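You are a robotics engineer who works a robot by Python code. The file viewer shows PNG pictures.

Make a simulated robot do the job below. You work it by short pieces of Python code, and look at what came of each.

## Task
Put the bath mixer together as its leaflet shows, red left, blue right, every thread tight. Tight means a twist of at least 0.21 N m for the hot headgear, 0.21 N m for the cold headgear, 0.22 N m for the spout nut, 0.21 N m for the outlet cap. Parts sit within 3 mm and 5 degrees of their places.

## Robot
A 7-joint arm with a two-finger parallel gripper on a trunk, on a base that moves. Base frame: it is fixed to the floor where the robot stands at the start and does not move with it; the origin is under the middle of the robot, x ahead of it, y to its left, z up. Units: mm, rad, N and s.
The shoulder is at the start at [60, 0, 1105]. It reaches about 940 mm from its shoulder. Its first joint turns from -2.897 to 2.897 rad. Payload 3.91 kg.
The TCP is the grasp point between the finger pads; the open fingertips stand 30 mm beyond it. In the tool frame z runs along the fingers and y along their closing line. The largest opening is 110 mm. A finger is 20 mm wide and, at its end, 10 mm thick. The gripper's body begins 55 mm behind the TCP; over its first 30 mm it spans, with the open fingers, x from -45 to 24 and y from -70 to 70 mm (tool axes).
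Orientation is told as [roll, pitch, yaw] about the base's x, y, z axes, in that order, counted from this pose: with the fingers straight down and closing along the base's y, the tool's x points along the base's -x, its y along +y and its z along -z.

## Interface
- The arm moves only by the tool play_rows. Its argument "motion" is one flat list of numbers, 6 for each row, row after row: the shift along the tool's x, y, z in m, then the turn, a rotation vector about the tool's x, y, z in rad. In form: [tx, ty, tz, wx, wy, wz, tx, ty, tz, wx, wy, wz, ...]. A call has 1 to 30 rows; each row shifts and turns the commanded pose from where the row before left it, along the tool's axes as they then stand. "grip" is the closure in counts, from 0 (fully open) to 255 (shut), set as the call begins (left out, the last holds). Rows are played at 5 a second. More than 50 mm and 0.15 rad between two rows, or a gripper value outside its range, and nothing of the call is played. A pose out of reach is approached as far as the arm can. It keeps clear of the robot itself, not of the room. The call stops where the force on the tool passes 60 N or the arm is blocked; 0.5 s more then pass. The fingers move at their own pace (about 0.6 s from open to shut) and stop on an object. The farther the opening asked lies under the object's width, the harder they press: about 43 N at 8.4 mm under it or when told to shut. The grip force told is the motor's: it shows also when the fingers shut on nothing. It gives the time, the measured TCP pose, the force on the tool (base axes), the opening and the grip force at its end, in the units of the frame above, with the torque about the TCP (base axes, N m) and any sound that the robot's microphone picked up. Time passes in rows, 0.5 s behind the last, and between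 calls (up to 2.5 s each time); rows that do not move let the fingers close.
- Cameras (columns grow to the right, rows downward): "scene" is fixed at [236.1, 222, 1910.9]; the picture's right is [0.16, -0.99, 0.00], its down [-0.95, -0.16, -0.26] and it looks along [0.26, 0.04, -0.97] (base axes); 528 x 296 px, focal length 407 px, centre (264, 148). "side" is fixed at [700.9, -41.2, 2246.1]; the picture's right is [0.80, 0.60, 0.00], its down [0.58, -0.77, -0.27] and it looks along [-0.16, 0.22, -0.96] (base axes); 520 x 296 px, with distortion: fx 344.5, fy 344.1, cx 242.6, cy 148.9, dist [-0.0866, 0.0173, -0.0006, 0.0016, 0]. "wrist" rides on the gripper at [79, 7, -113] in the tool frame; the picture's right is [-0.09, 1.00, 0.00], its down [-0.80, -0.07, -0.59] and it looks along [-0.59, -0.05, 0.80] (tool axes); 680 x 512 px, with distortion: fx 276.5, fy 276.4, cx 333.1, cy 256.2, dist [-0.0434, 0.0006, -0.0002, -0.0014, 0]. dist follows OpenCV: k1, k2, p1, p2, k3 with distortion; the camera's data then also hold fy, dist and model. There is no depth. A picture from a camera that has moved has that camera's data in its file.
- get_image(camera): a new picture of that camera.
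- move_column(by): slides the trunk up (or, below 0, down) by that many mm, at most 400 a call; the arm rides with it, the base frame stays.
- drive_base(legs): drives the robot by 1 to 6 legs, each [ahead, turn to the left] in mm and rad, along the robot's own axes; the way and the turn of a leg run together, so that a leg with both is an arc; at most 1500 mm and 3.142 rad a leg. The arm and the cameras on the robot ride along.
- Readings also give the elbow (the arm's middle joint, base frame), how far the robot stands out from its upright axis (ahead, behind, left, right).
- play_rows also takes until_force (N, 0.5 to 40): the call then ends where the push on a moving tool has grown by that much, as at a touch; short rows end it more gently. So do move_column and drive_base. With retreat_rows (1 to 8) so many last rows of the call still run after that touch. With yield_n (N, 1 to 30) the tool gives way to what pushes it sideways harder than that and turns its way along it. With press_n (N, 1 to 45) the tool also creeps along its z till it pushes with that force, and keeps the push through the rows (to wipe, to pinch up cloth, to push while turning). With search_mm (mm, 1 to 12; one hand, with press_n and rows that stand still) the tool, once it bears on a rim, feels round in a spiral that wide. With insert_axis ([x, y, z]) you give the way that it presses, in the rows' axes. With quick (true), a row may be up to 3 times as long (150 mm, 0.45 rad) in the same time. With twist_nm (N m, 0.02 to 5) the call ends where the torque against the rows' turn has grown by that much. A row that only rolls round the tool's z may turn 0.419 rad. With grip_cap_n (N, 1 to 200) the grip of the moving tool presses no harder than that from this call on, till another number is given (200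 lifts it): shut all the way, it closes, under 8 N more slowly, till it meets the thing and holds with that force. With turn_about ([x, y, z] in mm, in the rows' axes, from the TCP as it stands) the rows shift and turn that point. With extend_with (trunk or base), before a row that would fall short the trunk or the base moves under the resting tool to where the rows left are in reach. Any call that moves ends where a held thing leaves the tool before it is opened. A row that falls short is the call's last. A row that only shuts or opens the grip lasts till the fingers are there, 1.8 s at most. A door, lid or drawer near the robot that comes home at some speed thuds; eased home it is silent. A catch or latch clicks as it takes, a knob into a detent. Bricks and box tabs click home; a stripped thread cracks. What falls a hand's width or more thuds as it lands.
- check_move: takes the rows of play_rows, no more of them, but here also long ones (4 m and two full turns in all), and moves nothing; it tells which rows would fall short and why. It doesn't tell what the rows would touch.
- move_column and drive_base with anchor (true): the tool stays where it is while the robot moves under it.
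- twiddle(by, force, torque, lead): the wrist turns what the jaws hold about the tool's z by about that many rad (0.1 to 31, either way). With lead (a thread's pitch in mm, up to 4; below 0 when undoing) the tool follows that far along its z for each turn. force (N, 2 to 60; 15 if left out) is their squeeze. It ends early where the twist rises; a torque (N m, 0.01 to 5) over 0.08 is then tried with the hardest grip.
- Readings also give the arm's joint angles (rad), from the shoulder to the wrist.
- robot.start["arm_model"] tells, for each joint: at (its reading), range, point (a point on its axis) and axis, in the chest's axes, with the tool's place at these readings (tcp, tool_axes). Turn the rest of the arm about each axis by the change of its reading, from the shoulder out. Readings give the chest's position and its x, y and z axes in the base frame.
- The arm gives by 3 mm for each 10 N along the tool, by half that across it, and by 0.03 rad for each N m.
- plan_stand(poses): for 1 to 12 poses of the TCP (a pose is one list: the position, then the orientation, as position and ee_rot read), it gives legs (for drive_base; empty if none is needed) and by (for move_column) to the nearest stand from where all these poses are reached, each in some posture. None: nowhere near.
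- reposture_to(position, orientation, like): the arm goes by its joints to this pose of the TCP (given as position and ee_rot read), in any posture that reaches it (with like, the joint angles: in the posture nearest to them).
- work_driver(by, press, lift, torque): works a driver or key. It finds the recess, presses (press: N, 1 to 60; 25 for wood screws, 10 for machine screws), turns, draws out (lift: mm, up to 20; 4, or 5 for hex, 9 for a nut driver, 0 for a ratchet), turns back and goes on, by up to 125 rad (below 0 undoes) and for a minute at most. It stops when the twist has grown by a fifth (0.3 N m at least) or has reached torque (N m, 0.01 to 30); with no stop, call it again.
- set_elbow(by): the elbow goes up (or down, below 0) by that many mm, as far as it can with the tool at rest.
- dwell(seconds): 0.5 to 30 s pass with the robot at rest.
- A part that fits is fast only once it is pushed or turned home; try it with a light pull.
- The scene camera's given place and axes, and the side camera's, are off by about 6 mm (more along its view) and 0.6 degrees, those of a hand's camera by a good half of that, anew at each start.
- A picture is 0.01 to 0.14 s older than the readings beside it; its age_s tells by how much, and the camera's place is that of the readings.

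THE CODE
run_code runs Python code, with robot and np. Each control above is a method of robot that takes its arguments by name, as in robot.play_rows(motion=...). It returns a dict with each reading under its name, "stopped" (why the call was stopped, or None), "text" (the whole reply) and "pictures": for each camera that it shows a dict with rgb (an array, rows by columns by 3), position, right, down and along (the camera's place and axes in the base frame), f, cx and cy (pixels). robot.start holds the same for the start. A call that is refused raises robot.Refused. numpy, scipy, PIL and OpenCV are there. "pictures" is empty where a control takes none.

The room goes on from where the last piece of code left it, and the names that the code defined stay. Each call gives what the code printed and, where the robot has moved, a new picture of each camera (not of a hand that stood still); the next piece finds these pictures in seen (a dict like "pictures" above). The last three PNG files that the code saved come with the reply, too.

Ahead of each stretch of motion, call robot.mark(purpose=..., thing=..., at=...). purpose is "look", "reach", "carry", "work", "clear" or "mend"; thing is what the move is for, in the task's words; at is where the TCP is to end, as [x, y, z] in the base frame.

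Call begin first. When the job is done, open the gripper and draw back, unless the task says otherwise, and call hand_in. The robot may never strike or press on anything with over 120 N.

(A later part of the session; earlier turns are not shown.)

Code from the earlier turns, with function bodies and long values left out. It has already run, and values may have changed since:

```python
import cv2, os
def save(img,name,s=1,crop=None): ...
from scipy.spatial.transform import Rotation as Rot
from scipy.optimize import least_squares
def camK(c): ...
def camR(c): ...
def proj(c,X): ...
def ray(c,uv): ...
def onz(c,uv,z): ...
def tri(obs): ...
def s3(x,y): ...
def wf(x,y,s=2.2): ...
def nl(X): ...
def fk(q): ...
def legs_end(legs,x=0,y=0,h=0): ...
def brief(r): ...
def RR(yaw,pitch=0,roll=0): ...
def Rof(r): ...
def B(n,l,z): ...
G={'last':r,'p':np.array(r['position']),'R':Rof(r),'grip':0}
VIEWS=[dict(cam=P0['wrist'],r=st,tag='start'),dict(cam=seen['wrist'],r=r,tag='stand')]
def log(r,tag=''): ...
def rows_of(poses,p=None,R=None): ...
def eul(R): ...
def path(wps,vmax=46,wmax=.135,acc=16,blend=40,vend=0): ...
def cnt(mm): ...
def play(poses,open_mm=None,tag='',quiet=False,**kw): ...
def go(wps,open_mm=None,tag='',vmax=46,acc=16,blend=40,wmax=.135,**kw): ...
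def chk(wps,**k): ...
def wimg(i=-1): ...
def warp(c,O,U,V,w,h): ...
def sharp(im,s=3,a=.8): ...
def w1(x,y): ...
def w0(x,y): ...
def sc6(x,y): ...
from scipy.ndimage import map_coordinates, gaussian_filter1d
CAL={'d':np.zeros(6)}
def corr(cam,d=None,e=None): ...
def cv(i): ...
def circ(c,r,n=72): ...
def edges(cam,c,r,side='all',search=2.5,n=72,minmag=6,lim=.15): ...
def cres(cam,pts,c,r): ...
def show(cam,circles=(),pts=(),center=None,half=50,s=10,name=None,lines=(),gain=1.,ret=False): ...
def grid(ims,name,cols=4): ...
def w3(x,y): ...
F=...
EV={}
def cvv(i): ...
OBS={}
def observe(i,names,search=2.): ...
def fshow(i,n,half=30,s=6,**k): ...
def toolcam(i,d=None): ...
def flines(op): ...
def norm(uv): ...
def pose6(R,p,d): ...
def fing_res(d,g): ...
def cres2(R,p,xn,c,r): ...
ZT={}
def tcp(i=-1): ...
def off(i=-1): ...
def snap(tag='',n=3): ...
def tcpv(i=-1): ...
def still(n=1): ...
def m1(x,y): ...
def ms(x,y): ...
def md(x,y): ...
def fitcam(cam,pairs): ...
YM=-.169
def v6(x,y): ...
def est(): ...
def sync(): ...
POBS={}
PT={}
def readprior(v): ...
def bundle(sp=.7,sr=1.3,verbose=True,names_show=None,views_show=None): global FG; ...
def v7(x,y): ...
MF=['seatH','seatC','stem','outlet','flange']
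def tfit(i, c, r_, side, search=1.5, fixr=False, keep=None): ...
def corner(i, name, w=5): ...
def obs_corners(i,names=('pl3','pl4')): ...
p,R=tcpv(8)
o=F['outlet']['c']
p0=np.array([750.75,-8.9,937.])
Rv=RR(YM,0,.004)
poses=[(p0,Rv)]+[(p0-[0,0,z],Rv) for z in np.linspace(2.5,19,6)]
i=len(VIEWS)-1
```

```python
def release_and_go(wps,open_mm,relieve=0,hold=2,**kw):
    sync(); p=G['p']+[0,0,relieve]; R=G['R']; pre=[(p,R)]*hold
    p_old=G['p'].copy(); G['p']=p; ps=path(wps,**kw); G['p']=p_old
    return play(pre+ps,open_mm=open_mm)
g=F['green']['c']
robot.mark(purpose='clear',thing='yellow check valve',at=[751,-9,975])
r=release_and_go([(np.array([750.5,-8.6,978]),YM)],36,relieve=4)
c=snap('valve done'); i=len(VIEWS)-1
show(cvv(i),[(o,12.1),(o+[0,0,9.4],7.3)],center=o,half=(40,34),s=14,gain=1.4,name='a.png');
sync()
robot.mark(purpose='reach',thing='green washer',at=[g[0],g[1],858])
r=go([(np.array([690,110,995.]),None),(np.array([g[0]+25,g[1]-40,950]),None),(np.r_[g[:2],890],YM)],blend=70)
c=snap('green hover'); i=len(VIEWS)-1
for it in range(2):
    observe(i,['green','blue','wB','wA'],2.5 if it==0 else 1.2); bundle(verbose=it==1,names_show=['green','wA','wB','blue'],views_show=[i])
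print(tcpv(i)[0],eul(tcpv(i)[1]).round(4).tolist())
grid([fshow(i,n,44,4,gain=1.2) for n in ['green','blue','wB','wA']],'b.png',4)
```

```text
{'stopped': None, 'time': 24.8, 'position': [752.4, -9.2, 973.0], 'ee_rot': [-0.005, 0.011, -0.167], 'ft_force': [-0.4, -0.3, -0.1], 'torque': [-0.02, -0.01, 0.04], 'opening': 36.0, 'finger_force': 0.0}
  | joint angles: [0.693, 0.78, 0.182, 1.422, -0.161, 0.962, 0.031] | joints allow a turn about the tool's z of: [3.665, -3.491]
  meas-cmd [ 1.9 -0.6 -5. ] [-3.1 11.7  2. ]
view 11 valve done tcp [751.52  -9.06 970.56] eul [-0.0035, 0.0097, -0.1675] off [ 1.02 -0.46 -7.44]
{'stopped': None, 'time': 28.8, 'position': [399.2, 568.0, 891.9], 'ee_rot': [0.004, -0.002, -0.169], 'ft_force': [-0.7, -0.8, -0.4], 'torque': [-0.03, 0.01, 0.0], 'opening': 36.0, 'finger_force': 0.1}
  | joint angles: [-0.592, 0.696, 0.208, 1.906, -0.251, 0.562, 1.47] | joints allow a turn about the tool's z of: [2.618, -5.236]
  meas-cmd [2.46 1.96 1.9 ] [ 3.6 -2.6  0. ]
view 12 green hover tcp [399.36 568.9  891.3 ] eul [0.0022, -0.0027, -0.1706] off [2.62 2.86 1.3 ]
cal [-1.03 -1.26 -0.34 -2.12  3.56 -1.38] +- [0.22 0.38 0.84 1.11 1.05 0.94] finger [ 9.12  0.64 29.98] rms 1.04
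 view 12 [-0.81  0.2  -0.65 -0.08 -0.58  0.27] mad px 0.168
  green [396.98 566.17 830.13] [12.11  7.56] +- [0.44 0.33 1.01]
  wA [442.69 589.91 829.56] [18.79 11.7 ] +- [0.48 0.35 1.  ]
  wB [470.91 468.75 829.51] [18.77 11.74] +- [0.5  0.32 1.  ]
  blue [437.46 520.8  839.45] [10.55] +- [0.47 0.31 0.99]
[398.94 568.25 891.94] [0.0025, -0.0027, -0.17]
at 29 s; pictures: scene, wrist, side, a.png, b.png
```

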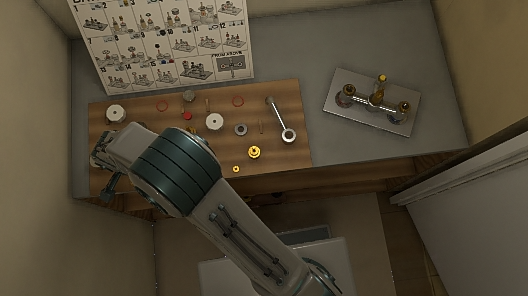

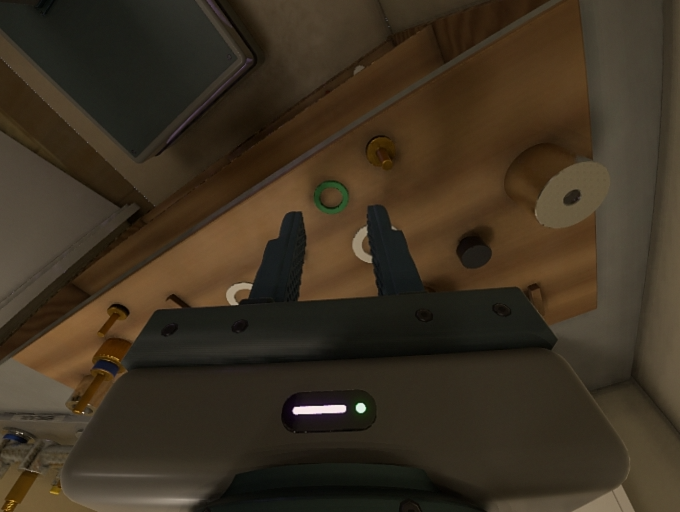

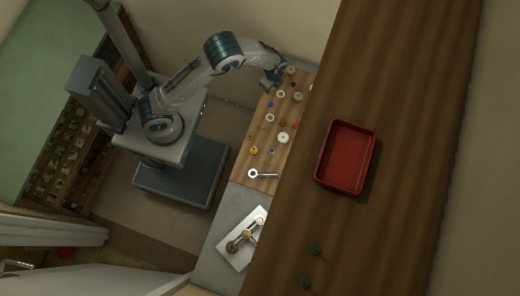

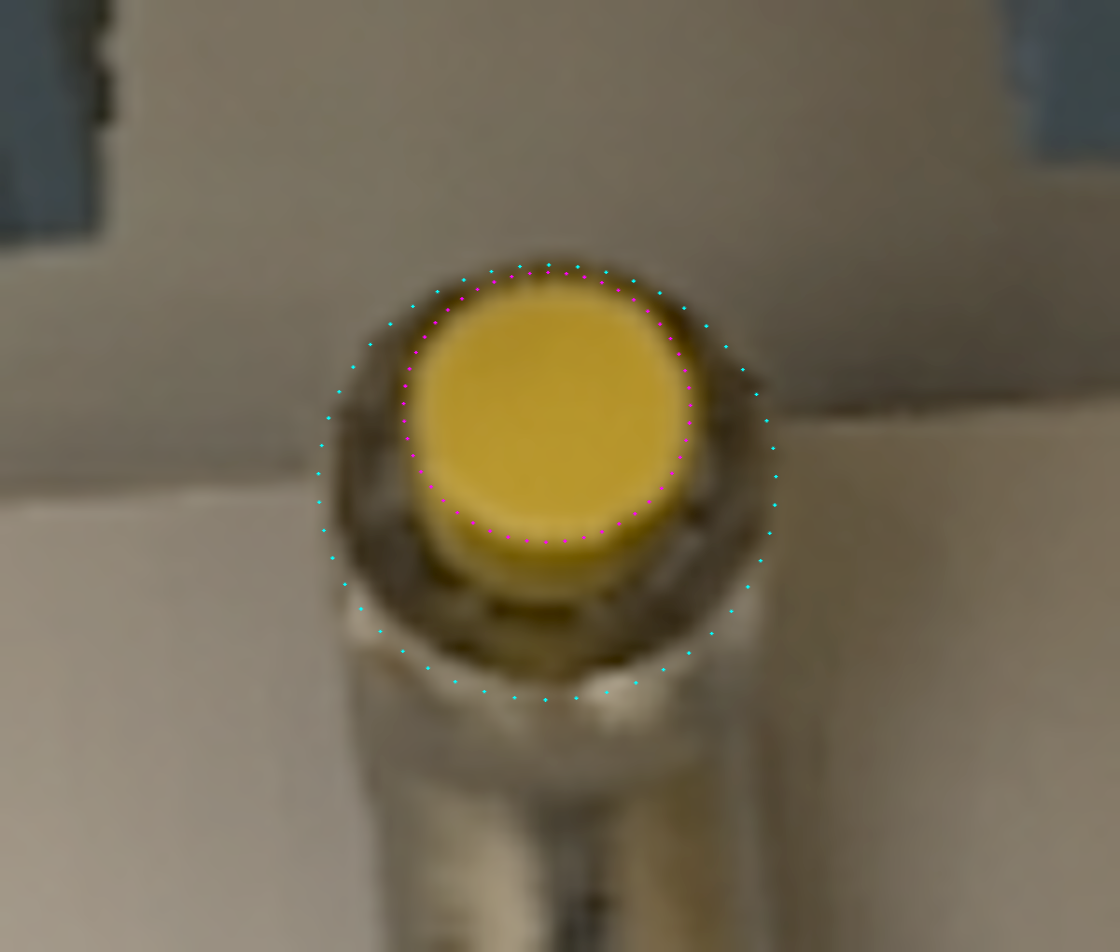

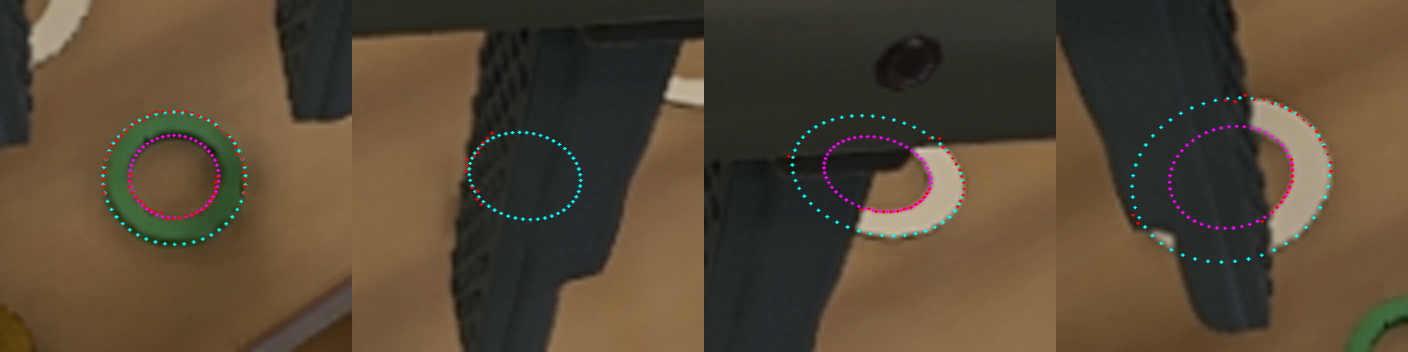

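```python
def occl_mask(i,held=None):
    cam=toolcam(i); op=VIEWS[i]['r']['opening']; m=np.zeros((512,680),np.uint8)
    def hull(X): cv2.fillConvexPoly(m,cv2.convexHull(proj(cam,X).astype(np.float32)).astype(np.int32),255)
    for s in (1,-1):
        hull([[x,s*(op/2+y),z] for x in (-11,11) for y in (-.3,10.5) for z in (-55,30.5)])
        hull([[x,s*(op/2+y),z] for x in (-11,11) for y,z in ((0,-55),(0,6),(15.5,6),(19,-55))])
    cv2.fillPoly(m,[np.array([[150,306],[520,284],[556,338],[635,460],[635,512],[55,512],[60,470],[116,355]])],255)
    if held is not None:
        rr,z0,z1=held; hull(np.r_[circ([0,0,z0],rr)[0],circ([0,0,z1],rr)[0]])
    return cv2.dilate(m,np.ones((5,5),np.uint8))>0
def observe(i,names,search=2.,held=None):
    m=occl_mask(i,held); cam=cvv(i)
    for n in names:
        f=F[n]
        for k,(r_,sd) in enumerate(zip(f['r'],f['sides'])):
            u=proj(cam,circ(f['c'],r_,12)[0]); per=np.linalg.norm(u-np.roll(u,1,0),axis=1).sum()
            if not (np.isfinite(u).all() and -20<u[:,0].mean()<700 and -20<u[:,1].mean()<400) or ((f['c']-cam['position'])@cam['along'])/np.linalg.norm(f['c']-cam['position'])<.5: OBS.pop((i,n,k),None); continue
            e=edges(cam,f['c'],r_,sd,search,n=int(np.clip(per/1.5,16,60)))
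            if len(e):
                q=np.clip(np.round(e).astype(int),0,[679,511]); e=e[~m[q[:,1],q[:,0]]]
            OBS[(i,n,k)]=e
for it in range(2):
    observe(12,['green','blue','wB','wA','black'],1.2); bundle(verbose=it==1,names_show=['green','wA','black'],views_show=[12])
def blend_sync(kp=.6,kr=.4):
    p,R=est(); i=len(VIEWS)-1
    if VIEWS[-1]['r']['time']==G['last']['time']: R=tcpv(i)[1] if i in EV else Rot.from_matrix([R,tcp(i)[1],tcp(i)[1]]).mean().as_matrix()
    G['p']=G['p']+kp*(p-G['p']); G['R']=Rot.from_rotvec(kr*Rot.from_matrix(R@G['R'].T).as_rotvec()).as_matrix()@G['R']
blend_sync(.9,.6)
g=F['green']['c']; Rv=RR(YM); print(G['p'],g)
def down_poses(xy,z1,R,step=5,last=None):
    z0=G['p'][2]; n=int(np.ceil((z0-z1)/step)); out=[]
    for k in range(1,n+1):
        f=min(1,k/max(1,min(2,n-1))); out.append((np.r_[G['p'][:2]+(np.array(xy)-G['p'][:2])*f,z0+(z1-z0)*k/n],R))
    return out
ps=down_poses(g[:2],861,Rv)+[(np.r_[g[:2],z],Rv) for z in (859.5,858.3,857.1,856,855,854)]
r=play(ps,until_force=3)
c=snap('green touch'); i=len(VIEWS)-1
for it in range(2):
    observe(i,['green','wB','wA','black'],2.5 if it==0 else 1.2); bundle(verbose=it==1,names_show=['green'],views_show=[i])
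p,R=tcpv(i); print(p,eul(R).round(4).tolist(),'green in tool',R.T@(F['green']['c']-p))
fshow(i,'green',50,10,gain=1.3,name='a.png');
```

```text
cal [-1.03 -1.2  -0.3  -2.5   3.59 -1.48] +- [0.21 0.38 0.85 1.17 1.03 0.94] finger [ 9.12  0.63 29.98] rms 1.04
 view 12 [-0.81  0.18 -0.54 -0.17 -0.69  0.12] mad px 0.123
  green [396.94 566.18 830.17] [12.11  7.56] +- [0.43 0.33 0.99]
  wA [442.63 589.9  829.6 ] [18.77 11.7 ] +- [0.47 0.34 0.99]
  black [461.49 657.88 845.5 ] [10.92] +- [0.53 0.46 1.01]
[398.77 568.04 891.64] [396.94 566.18 830.17]
{'stopped': "stopped in row 10: the force on the tool changed by as much as was asked; the commanded pose now lies on the row's line, as far along as the tool got", 'time': 31.2, 'position': [395.4, 566.3, 859.2], 'ee_rot': [0.004, -0.002, -0.169], 'ft_force': [0.8, 0.0, 0.1], 'torque': [-0.03, 0.01, 0.01], 'opening': 36.0, 'finger_force': 0.0}
  | joint angles: [-0.618, 0.759, 0.18, 1.908, -0.264, 0.494, 1.485] | joints allow a turn about the tool's z of: [2.618, -5.236] | stopped in row 10: the force on the tool changed by as much as was asked; the commanded pose now lies on the row's line, as far along as the tool got
  meas-cmd [-1.54  0.12  5.2 ] [ 3.6 -2.6  0. ]
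view 13 green touch tcp [395.4  567.47 858.84] eul [0.0019, -0.0031, -0.1705] off [-1.53  1.29  4.84]
cal [-1.05 -1.23 -0.48 -2.27  3.42 -1.35] +- [0.21 0.38 0.81 1.15 1.02 0.93] finger [ 9.13  0.67 29.99] rms 1.04
 view 13 [-0.18  0.53 -0.42 -0.06 -0.9  -0.25] mad px 0.179
  green [396.85 566.07 830.19] [12.1   7.55] +- [0.41 0.29 0.93]
[395.55 567.36 859.48] [0.0027, -0.0032, -0.1702] green in tool [-1.4  -1.13 29.29]
at 31 s; pictures: scene, wrist, side, a.png
```

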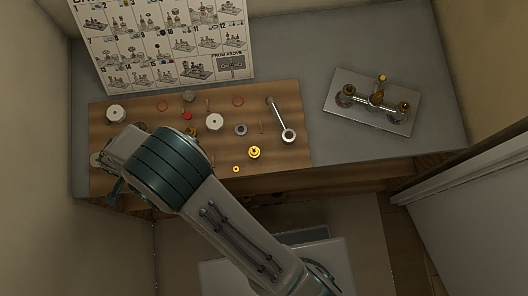

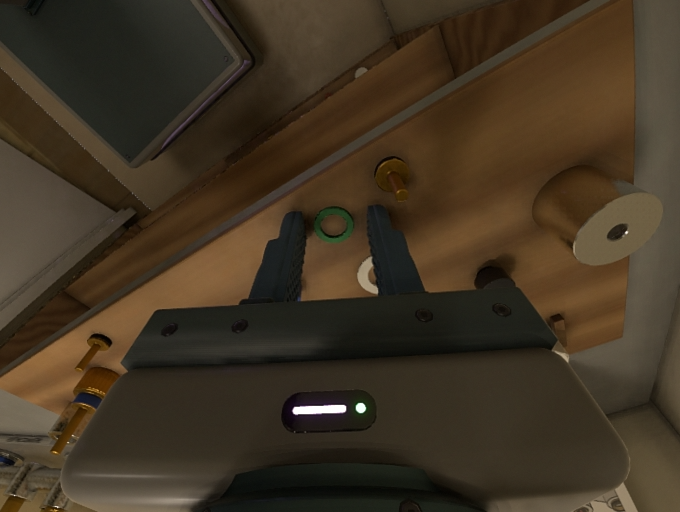

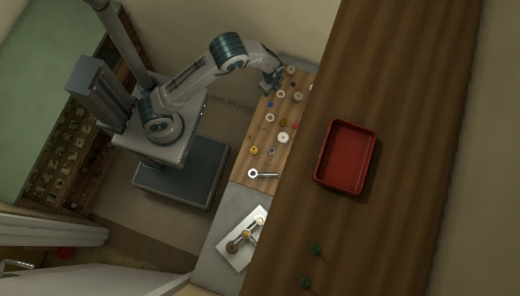

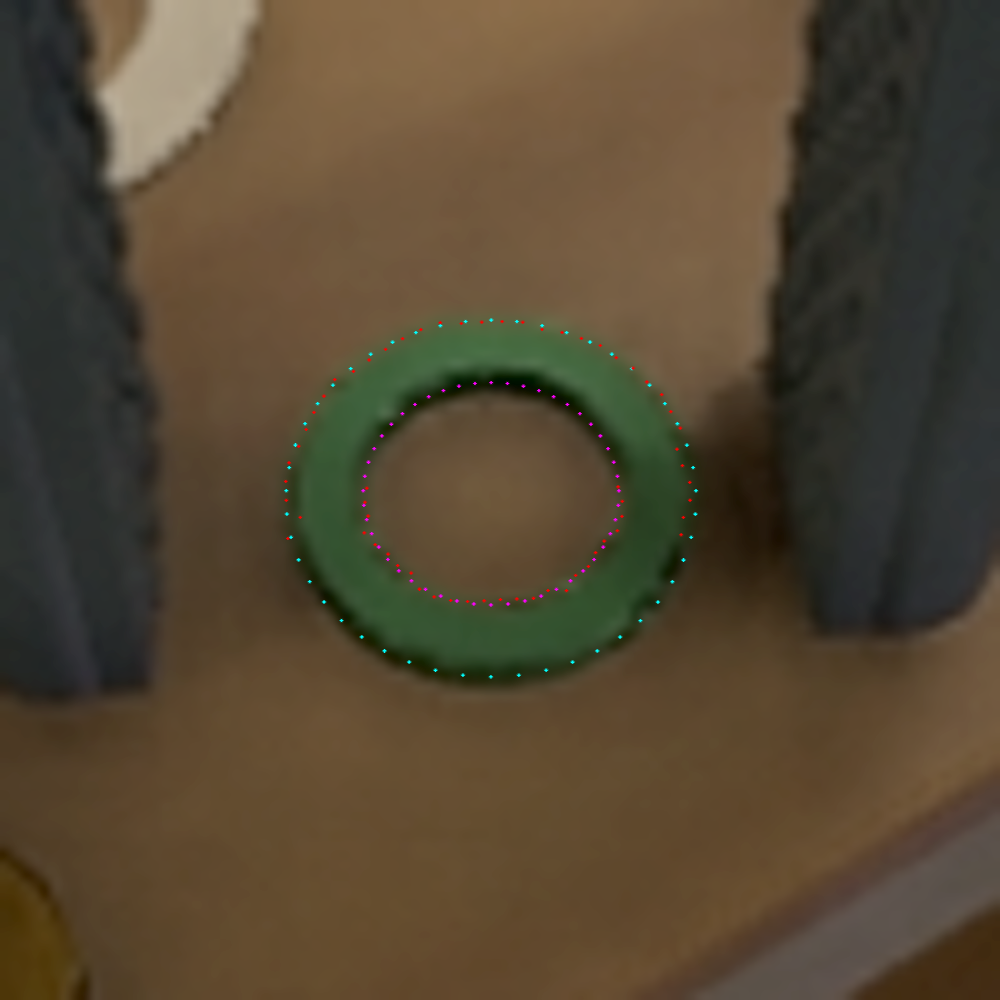

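```python
G['p']=np.array([396.4,566.6,859.2])
r=play(still(3),press_n=3)
z_touch=r['position'][2]
r=play(still(1),open_mm=0,grip_cap_n=15)
c=snap('green shut'); i=len(VIEWS)-1
for it in range(2):
    observe(i,['wB','wA','black'],2.5 if it==0 else 1.2); bundle(verbose=False)
print(tcpv(i)[0])
show(toolcam(i),[([0,0,28],12),([0,0,28],7.8)],center=[0,0,28],half=(50,36),s=12,gain=1.3,name='a.png');
```

```text
{'stopped': None, 'time': 32.0, 'position': [395.4, 566.2, 859.2], 'ee_rot': [0.004, -0.002, -0.169], 'ft_force': [0.9, 0.8, 2.0], 'torque': [-0.02, 0.04, 0.01], 'opening': 35.9, 'finger_force': 0.1}
  | mean force: [0.16, 1.07, 1.89] | joint angles: [-0.616, 0.759, 0.18, 1.908, -0.264, 0.492, 1.484] | joints allow a turn about the tool's z of: [2.618, -5.236]
  meas-cmd [-1.  -0.4  0. ] [ 3.6 -2.6  0. ]
{'stopped': None, 'time': 33.5, 'position': [395.5, 566.0, 859.1], 'ee_rot': [0.0, -0.001, -0.169], 'ft_force': [0.6, -1.1, 3.0], 'torque': [0.03, -0.01, 0.0], 'opening': 23.3, 'finger_force': 12.4}
  | mean force: [0.1, 0.06, 3.43] | joint angles: [-0.616, 0.761, 0.182, 1.904, -0.262, 0.499, 1.482] | joints allow a turn about the tool's z of: [2.618, -5.236]
  meas-cmd [-0.9 -0.6 -0.1] [-0.2 -1.  -0. ]
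view 14 green shut tcp [395.88 566.79 859.4 ] eul [-0.0023, 0.0002, -0.1689] off [-0.52  0.19  0.2 ]
[395.69 566.96 859.31]
at 34 s; pictures: scene, wrist, side, a.png
```

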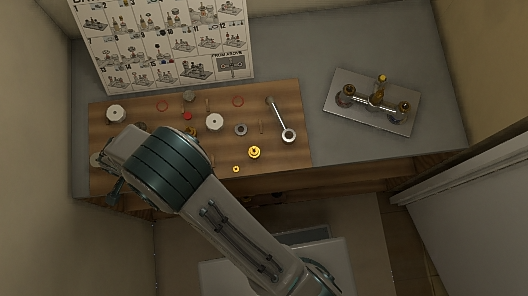

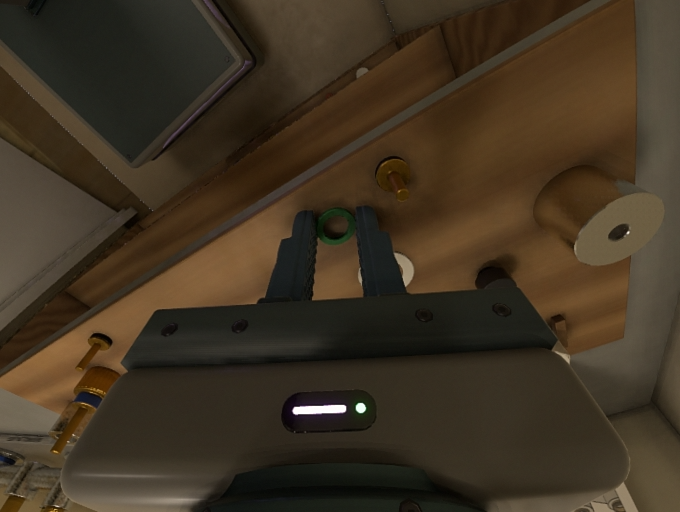

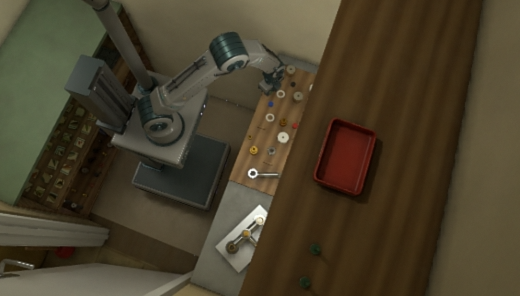

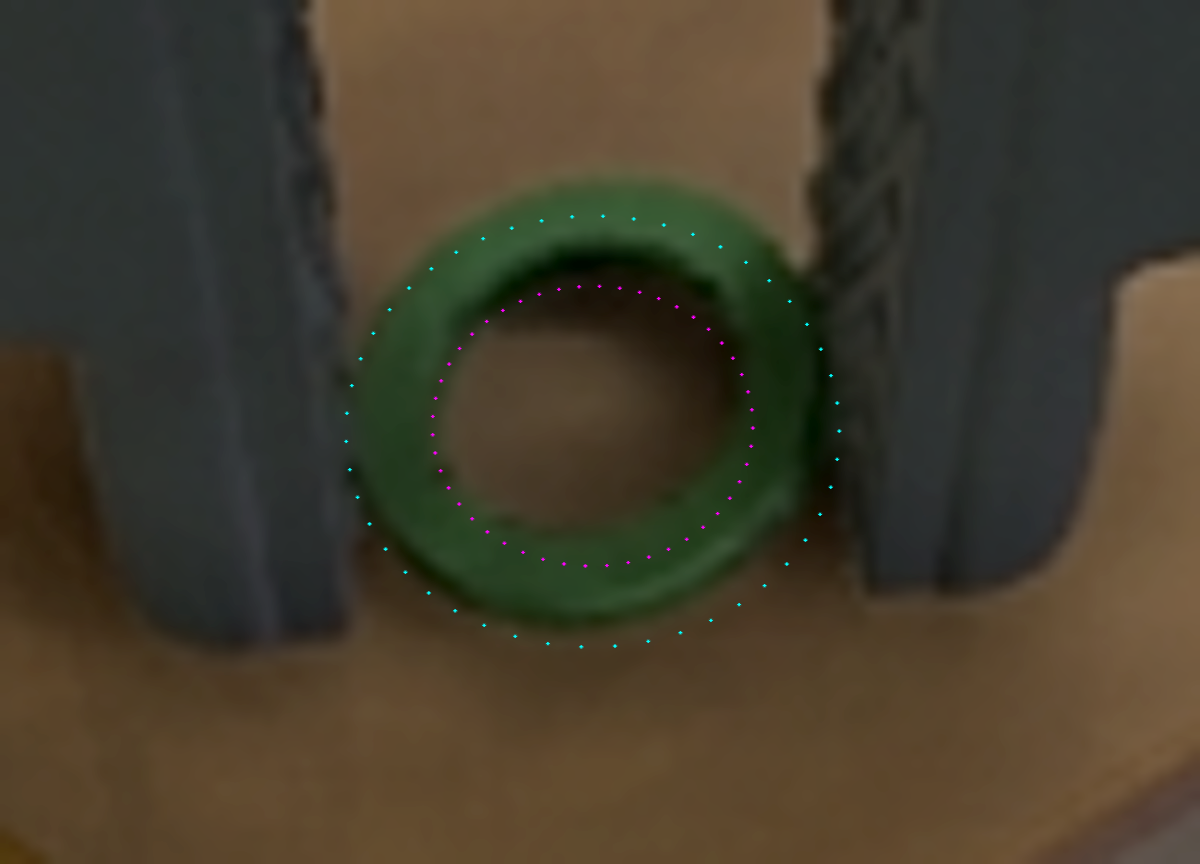

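```python
def tframe(cam,c,tx,ty):
    # camera expressed in a frame whose origin is c and whose z is the tilted ring normal
    Q=Rot.from_rotvec([tx,ty,0]).as_matrix(); d=dict(cam); d['position']=Q.T@(cam['position']-np.array(c))
    d['right'],d['down'],d['along']=camR(cam)@Q; return d
def ringfit(i,ro,ri,c=(0,0,27.5),t=(0,0),s0=3.,name=None,fixz=None,half=(44,36),s=12):
    cam=toolcam(i); x=np.r_[c,t,ro,ri].astype(float)
    for it,se in enumerate((s0,2,1.5,1.2,1.)):
        cm=tframe(cam,x[:3],x[3],x[4])
        po=edges(cm,[0,0,0],x[5],(-1.1,-.35),se,n=70); pi=edges(cm,[0,0,0],x[6],'near',se,n=60)
        def res(z):
            cm=tframe(cam,z[:3],z[3],z[4])
            return np.r_[cres(cm,po,[0,0,0],z[5]),cres(cm,pi,[0,0,0],z[6]),(z[5]-ro)*4,(z[6]-ri)*4,(z[2]-(c[2] if fixz is None else fixz))*.6,z[3]*.5,z[4]*2]
        x=least_squares(res,x,loss='cauchy',f_scale=.3).x
    cm=tframe(cam,x[:3],x[3],x[4])
    im=show(cm,[([0,0,0],x[5]),([0,0,0],x[6])],[po,pi],center=[0,0,0],half=half,s=s,gain=1.3,name=name)
    print('ring c',x[:3],'tilt deg',np.degrees(x[3:5]),'r',x[5:]); G['im']=im
    return x
x=ringfit(14,12.1,7.7,c=(-1,0,26.5),t=(.15,0),name='a.png')
x=ringfit(13,12.1,7.7,c=(-1.4,-1.1,28),name='b.png')
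```

```text
ring c [-1.09  0.1  26.66] tilt deg [10.56  0.23] r [12.03  7.7 ]
ring c [-0.96 -1.22 28.31] tilt deg [0.26 1.95] r [12.04  7.6 ]
at 34 s; pictures: a.png, b.png
```

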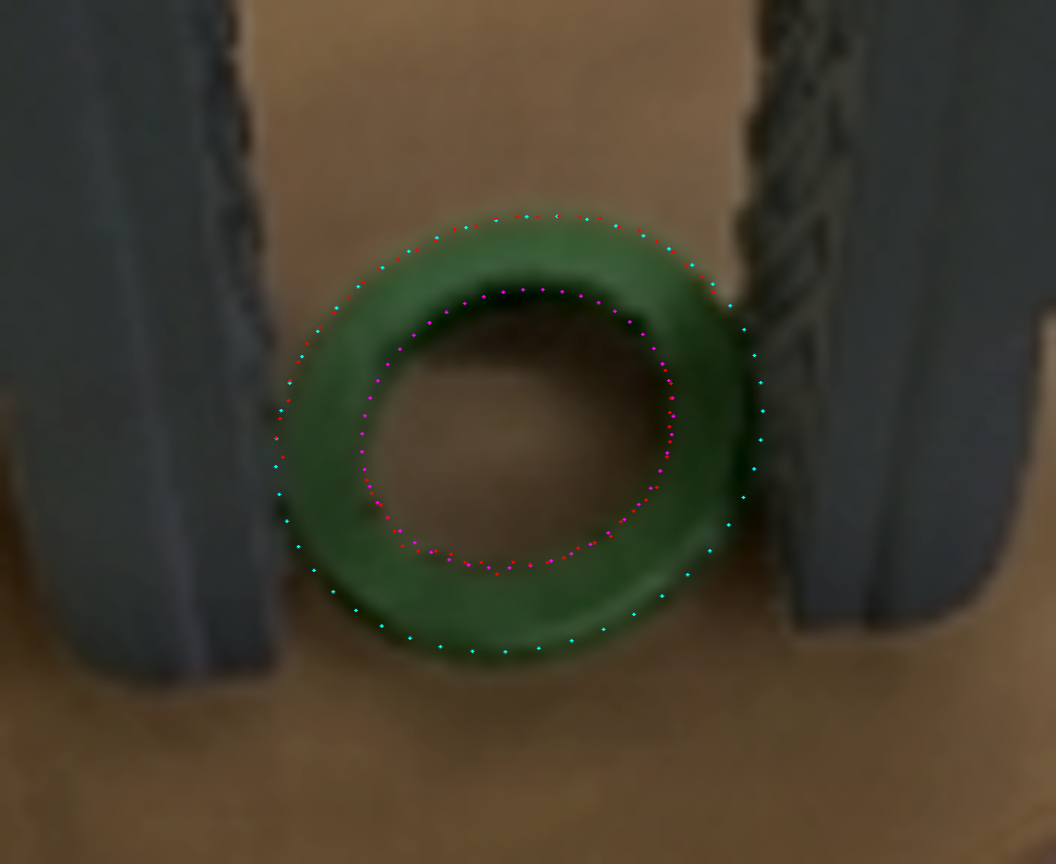

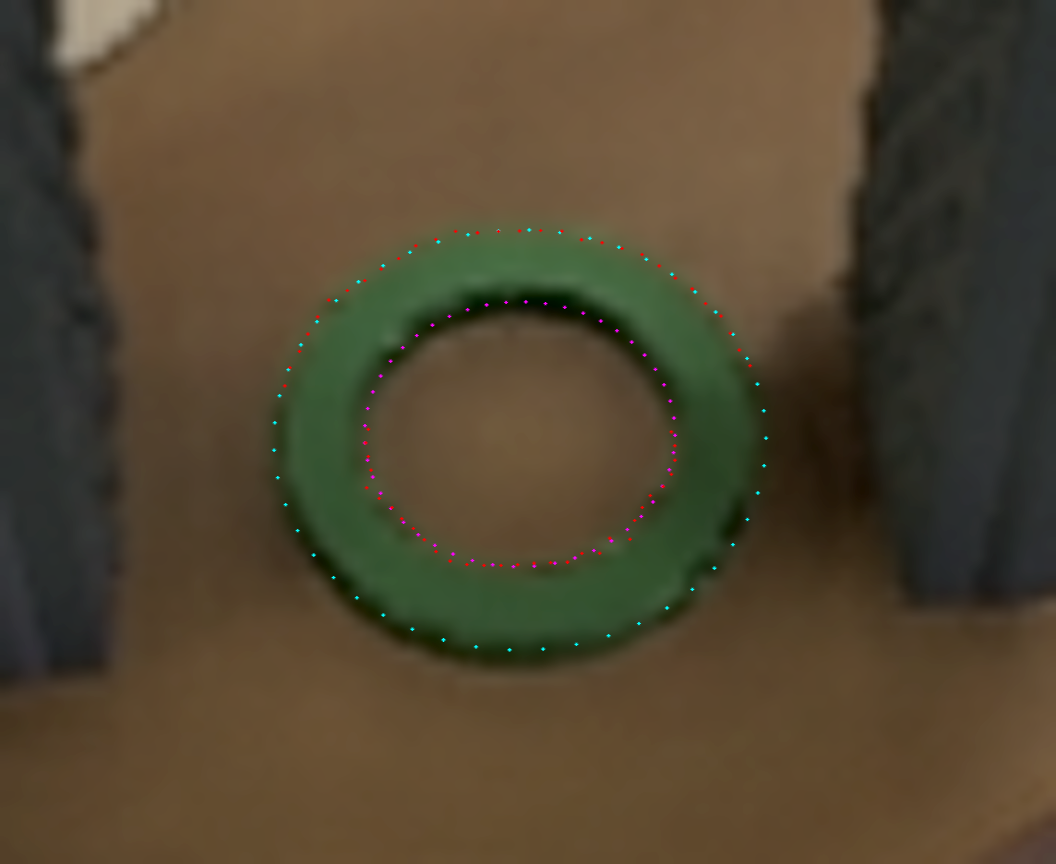

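```python
robot.mark(purpose='mend',thing='green washer',at=[396,566.5,859.3])
r=play([(G['p']+[0,0,.7],G['R'])],open_mm=28)
r=play(still(1),open_mm=0,grip_cap_n=5)
c=snap('green shut2'); i=len(VIEWS)-1
x=ringfit(i,12.1,7.7,c=(-1,0,28),name='a.png')
```

```text
{'stopped': None, 'time': 34.1, 'position': [395.4, 566.0, 859.1], 'ee_rot': [0.0, -0.001, -0.169], 'ft_force': [0.2, -1.7, 3.2], 'torque': [-0.03, 0.01, -0.02], 'opening': 27.7, 'finger_force': 0.0}
  | joint angles: [-0.618, 0.761, 0.18, 1.904, -0.262, 0.499, 1.484] | joints allow a turn about the tool's z of: [2.618, -5.236]
  meas-cmd [-1.  -0.6 -0.8] [-0.2 -1.  -0. ]
{'stopped': None, 'time': 34.9, 'position': [395.4, 566.4, 859.1], 'ee_rot': [0.0, -0.001, -0.169], 'ft_force': [0.5, -0.7, 3.3], 'torque': [0.0, 0.01, -0.01], 'opening': 23.5, 'finger_force': 7.2}
  | mean force: [0.33, -1.05, 3.34] | joint angles: [-0.618, 0.761, 0.18, 1.904, -0.262, 0.499, 1.484] | joints allow a turn about the tool's z of: [2.618, -5.236]
  meas-cmd [-1.  -0.2 -0.8] [-0.2 -1.  -0. ]
view 15 green shut2 tcp [395.72 567.22 859.42] eul [-0.0019, -0.0001, -0.169] off [-0.68  0.62 -0.48]
ring c [-0.65  0.13 28.15] tilt deg [-0.1   0.19] r [12.08  7.67]
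at 35 s; pictures: scene, wrist, side, a.png
```

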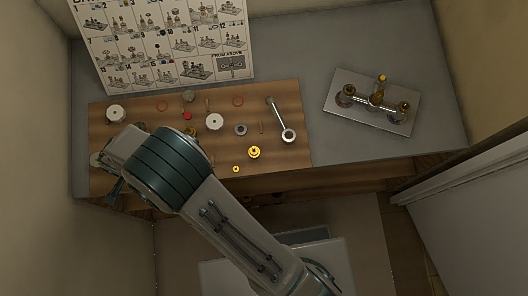

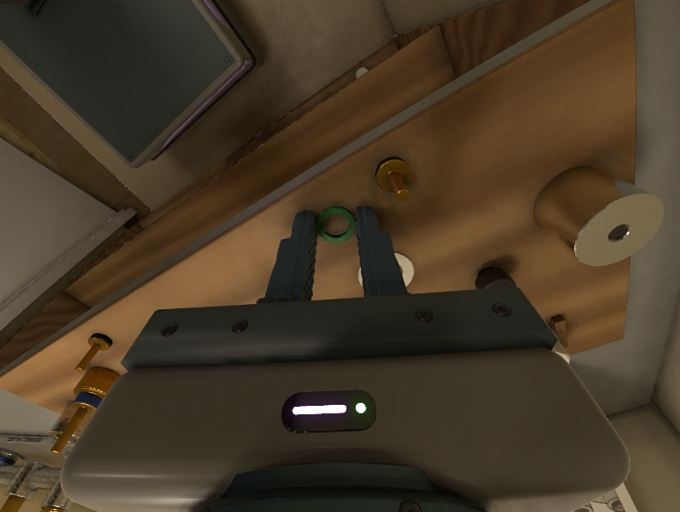

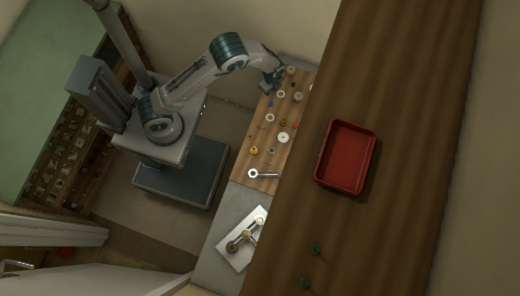

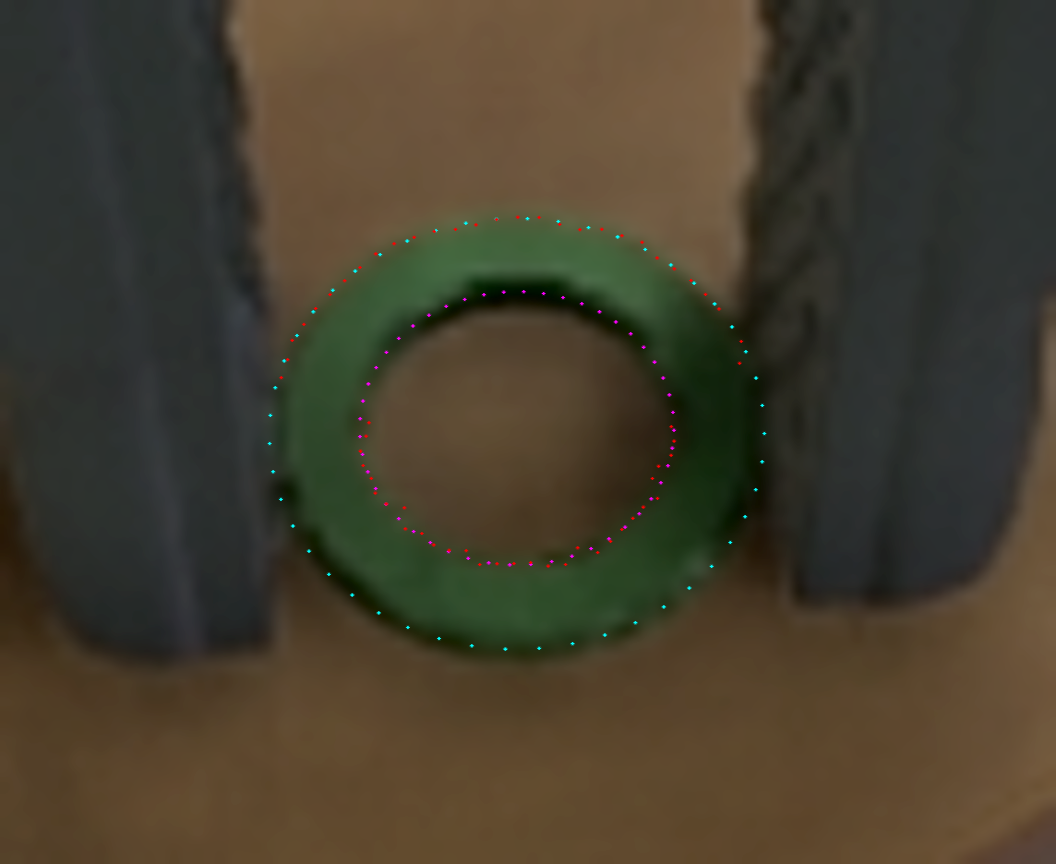

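```python
ZT['green']=(830.8,.3)
for it in range(2):
    observe(11,['seatH','seatC','flange'],2.5 if it==0 else 1.2); obs_corners(11); bundle(verbose=False)
F['valve']=dict(c=F['outlet']['c']+[0,0,9.4],r=[7.],sides=['all'])
X=onz(cvv(11),proj(cvv(11),F['valve']['c'])[0],F['valve']['c'][2])
def wfit(i,c,r_,side,search=1.5,fixr=False):
    cam=cvv(i); c=np.array(c,float); m=occl_mask(i)
    for it in range(3):
        pts=edges(cam,c,r_,side,search,n=60); q=np.round(pts).astype(int); pts=pts[~m[q[:,1],q[:,0]]]
        s=least_squares(lambda x:np.r_[cres(cam,pts,[x[0],x[1],c[2]],x[2]),(x[2]-r_)*(10 if fixr else .3)],[c[0],c[1],r_],loss='cauchy',f_scale=.25)
        c[:2]=s.x[:2]; rr=s.x[2]; r_=r_ if fixr else rr
    return c,rr,pts
print('valve top',wfit(11,F['valve']['c'],7.,'all')[:2],'outlet',F['outlet']['c'],'seat',F['seatH']['c'],CAL['d'])
o=F['outlet']['c']
blend_sync(.7,.5); G['p'][2]=858.3
def tcp_for(xy,z,R,h): return np.r_[(np.r_[xy[:2],0]-R@np.r_[h[0],h[1],h[2]])[:2],z]
robot.mark(purpose='carry',thing='green washer onto the outlet',at=[750,-9,920])
tgt=tcp_for(o,o[2]+9.4+30+5,RR(YM),[-.7,.1,30])
r=go([(G['p']+[0,0,90],None),(np.array([600,370,975.]),None),(np.array([748,90,975.]),None),(np.r_[tgt[:2],968],YM),(tgt,YM)],blend=50)
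c=snap('green over'); i=len(VIEWS)-1
def locate_mixer(i,names=('seatH','seatC','flange'),corners=('pl3','pl4'),held=None,s0=3.):
    for it in range(3):
        observe(i,names,(s0,1.5,1.2)[it],held)
        if it: obs_corners(i,corners)
        bundle(verbose=False)
    p,R=tcpv(i); D_=G['res']
    print('vis tcp',p,eul(R).round(4).tolist(),'EV',EV[i],'mad',np.median(np.abs(np.concatenate([D_[k] for k in D_ if k[0]==i]))).round(2)); return p,R
p,R=locate_mixer(i)
x=ringfit(i,12.1,7.7,c=(-.65,0,28.15))
print('ring world',p+R@x[:3],'outlet',F['outlet']['c'])
o=F['outlet']['c']
show(cvv(i),[(o,12.1),(o+[0,0,9.4],7.1)],center=o+[0,0,9],half=(40,34),s=14,gain=1.4,name='a.png');
```

```text
valve top (array([750.54,  -8.79, 899.01]), np.float64(7.152144112367448)) outlet [750.95  -8.92 889.61] seat [700.43  75.85 906.16] [-1.   -1.13 -0.93 -2.22  3.68 -1.11]
{'stopped': None, 'time': 39.3, 'position': [748.7, -10.0, 932.0], 'ee_rot': [0.002, -0.001, -0.169], 'ft_force': [0.0, 0.2, -0.6], 'torque': [-0.03, 0.02, 0.01], 'opening': 23.5, 'finger_force': 7.1}
  | joint angles: [0.691, 0.829, 0.168, 1.454, -0.161, 0.871, 0.03] | joints allow a turn about the tool's z of: [3.665, -3.491]
  meas-cmd [-1.54 -1.1  -2.01] [ 1.8 -1.3  0. ]
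view 16 green over tcp [749.99 -10.63 932.04] eul [0.0004, -0.0005, -0.1703] off [-0.25 -1.73 -1.97]
vis tcp [749.49 -10.46 931.89] [0.0011, -0.0003, -0.1697] EV [-0.09 -0.47 -0.19 -0.3  -0.94  0.05] mad 0.14
ring c [-1.06 -0.03 28.23] tilt deg [ 0.05 -0.76] r [11.73  7.69]
ring world [750.55 -10.64 903.67] outlet [750.97  -8.93 889.59]
at 39 s; pictures: scene, wrist, side, a.png
```

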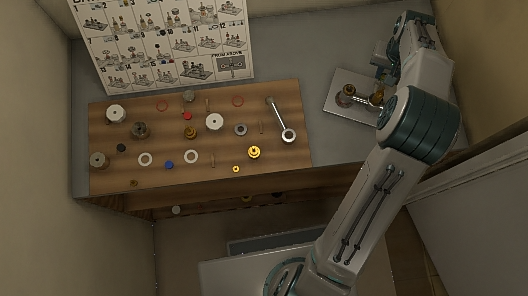

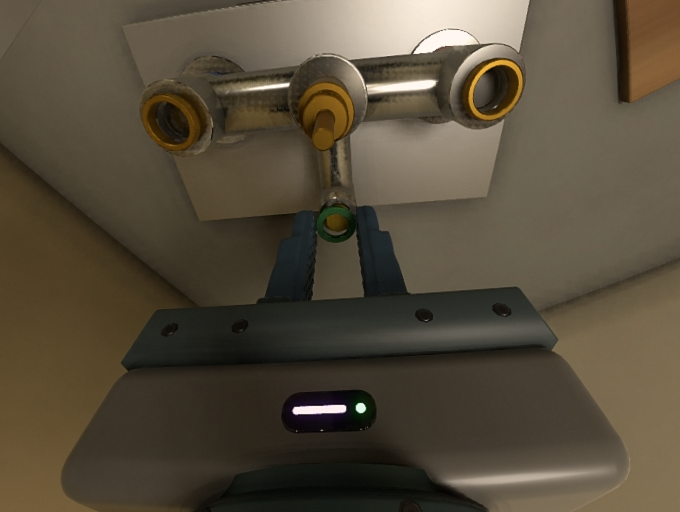

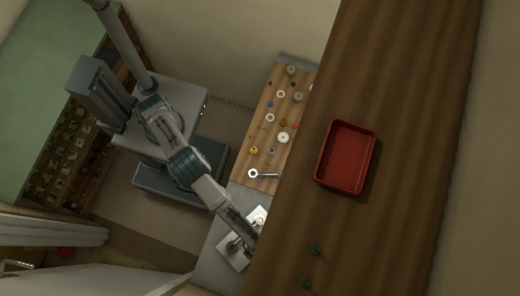

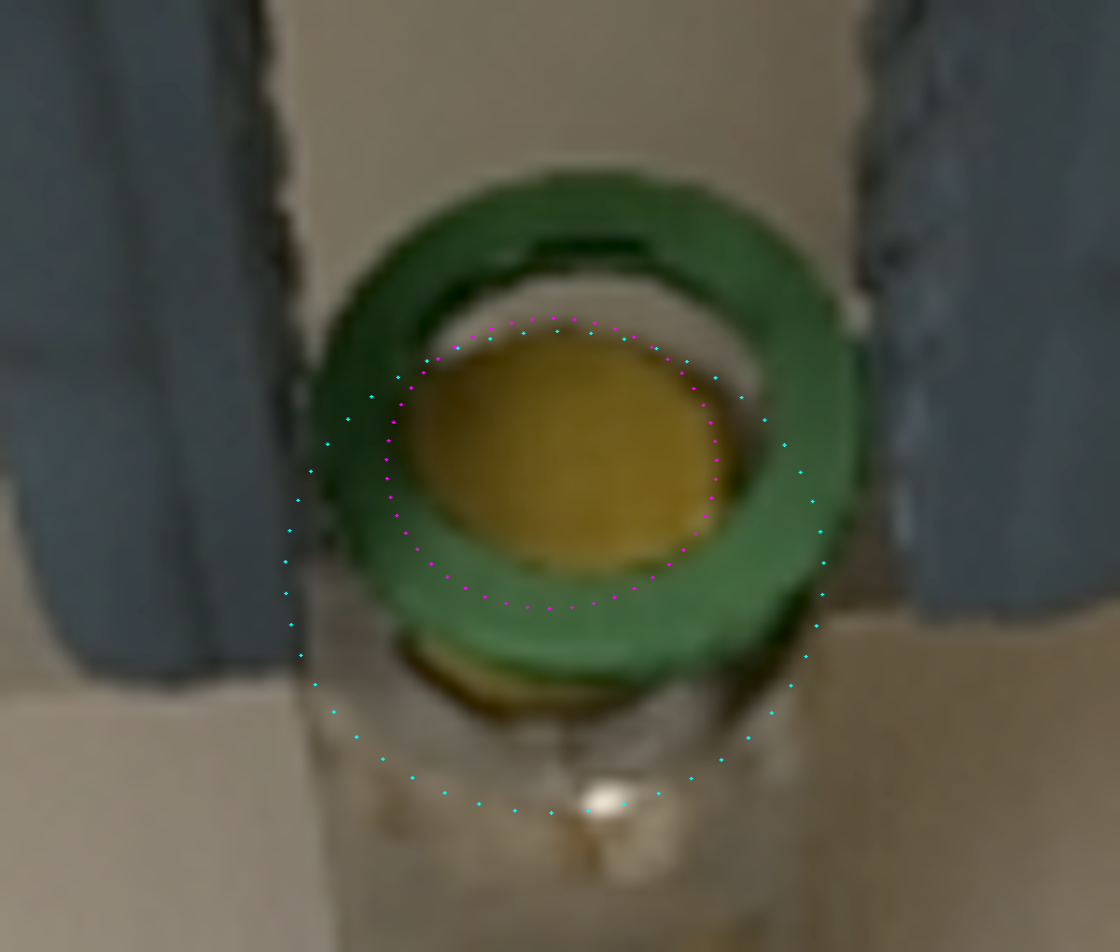

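```python
G['p']=p.copy(); Rv=G['R'].copy()
r=play([(p+[.15,1.75,-1.2],Rv)])
c=snap('green over2'); i=len(VIEWS)-1
p,R=locate_mixer(i)
x=ringfit(i,12.,7.7,c=(-.8,0,28.15))
print('ring world',p+R@x[:3],'outlet',F['outlet']['c'])
show(cvv(i),[(o,12.1),(o+[-.3,0,9.4],7.1)],center=o+[0,0,9],half=(40,34),s=14,gain=1.4,name='a.png');
```

```text
{'stopped': None, 'time': 39.9, 'position': [749.0, -8.0, 932.6], 'ee_rot': [0.0, -0.001, -0.169], 'ft_force': [-0.5, 0.7, -0.5], 'torque': [0.01, -0.01, 0.01], 'opening': 23.5, 'finger_force': 6.8}
  | joint angles: [0.688, 0.827, 0.168, 1.459, -0.161, 0.867, 0.033] | joints allow a turn about the tool's z of: [3.665, -3.491]
  meas-cmd [-0.64  0.71  1.91] [-0.2 -1.  -0. ]
view 17 green over2 tcp [749.24  -7.9  930.67] eul [0.0002, -0.0009, -0.1695] off [-0.4   0.81 -0.03]
vis tcp [749.09  -8.15 931.76] [0.0004, -0.0005, -0.1696] EV [-0.29  0.64 -0.92 -0.41 -0.08 -0.3 ] mad 0.13
ring c [-0.89  0.21 28.33] tilt deg [ 2.81 -2.04] r [11.78  7.55]
ring world [750.03  -8.08 903.43] outlet [751.04  -8.92 889.39]
at 40 s; pictures: scene, wrist, side, a.png
```

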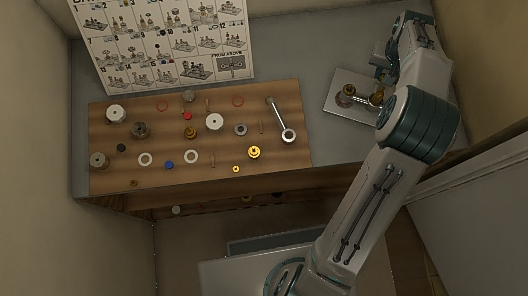

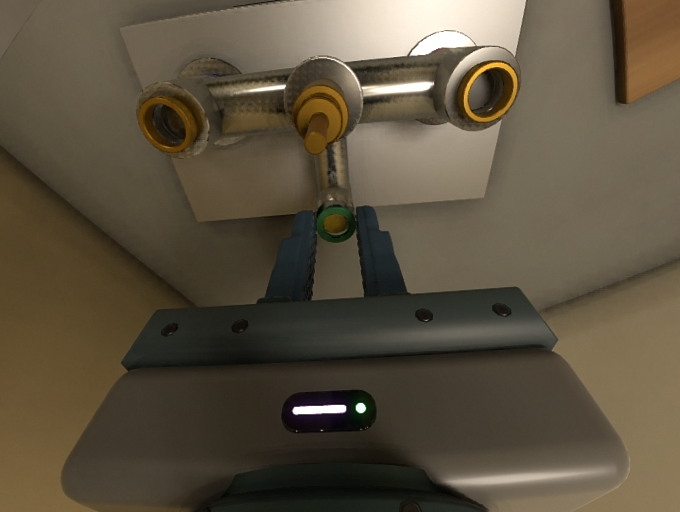

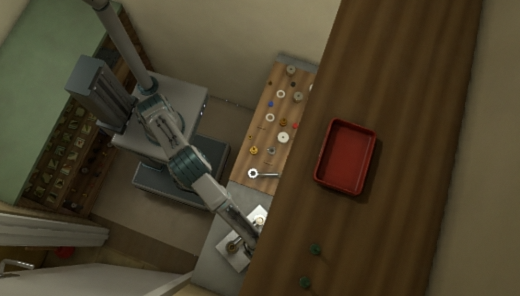

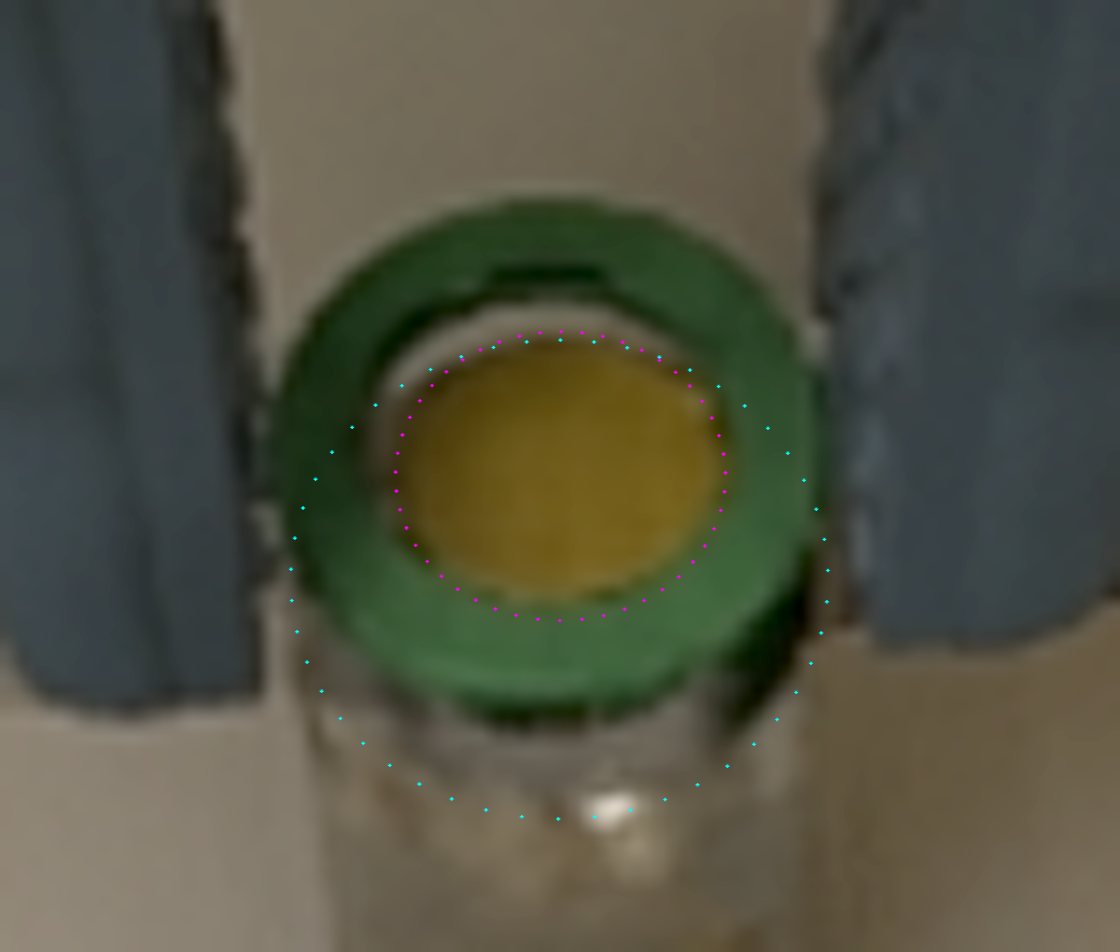

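```python
p0=G['p']+[.45,-.45,0]
r=play([(p0-[0,0,z],Rv) for z in (1.5,3.5,6,8.5,10.2,11.7)],until_force=2.5)
c=snap('green down'); i=len(VIEWS)-1
p,R=locate_mixer(i)
x=ringfit(i,12.,7.7,c=(-.8,0,28.15))
print('ring world',p+R@x[:3],'outlet',F['outlet']['c'])
show(cvv(i),[(o,12.1),(o+[-.3,0,9.4],7.1)],center=o+[0,0,9],half=(40,34),s=14,gain=1.4,name='a.png');
```

```text
{'stopped': None, 'time': 41.5, 'position': [748.1, -10.1, 921.7], 'ee_rot': [0.002, -0.001, -0.169], 'ft_force': [-0.5, 0.0, 2.1], 'torque': [-0.01, 0.02, -0.03], 'opening': 23.6, 'finger_force': 7.6}
  | joint angles: [0.688, 0.845, 0.164, 1.457, -0.162, 0.852, 0.031] | joints allow a turn about the tool's z of: [3.665, -3.491]
  meas-cmd [-1.99 -0.94  2.71] [ 1.8 -1.3  0. ]
view 18 green down tcp [749.19  -8.79 920.76] eul [0.0021, -0.001, -0.1695] off [-0.9   0.37  1.77]
vis tcp [749.25  -9.93 921.4 ] [0.0016, -0.0012, -0.1696] EV [-1.02  0.63 -0.31  0.24  0.45  0.2 ] mad 0.14
ring c [-0.94 -0.05 28.29] tilt deg [-2.1  -0.01] r [11.93  7.71]
ring world [750.2  -10.1  893.12] outlet [750.95  -8.81 889.37]
at 42 s; pictures: scene, wrist, side, a.png
```

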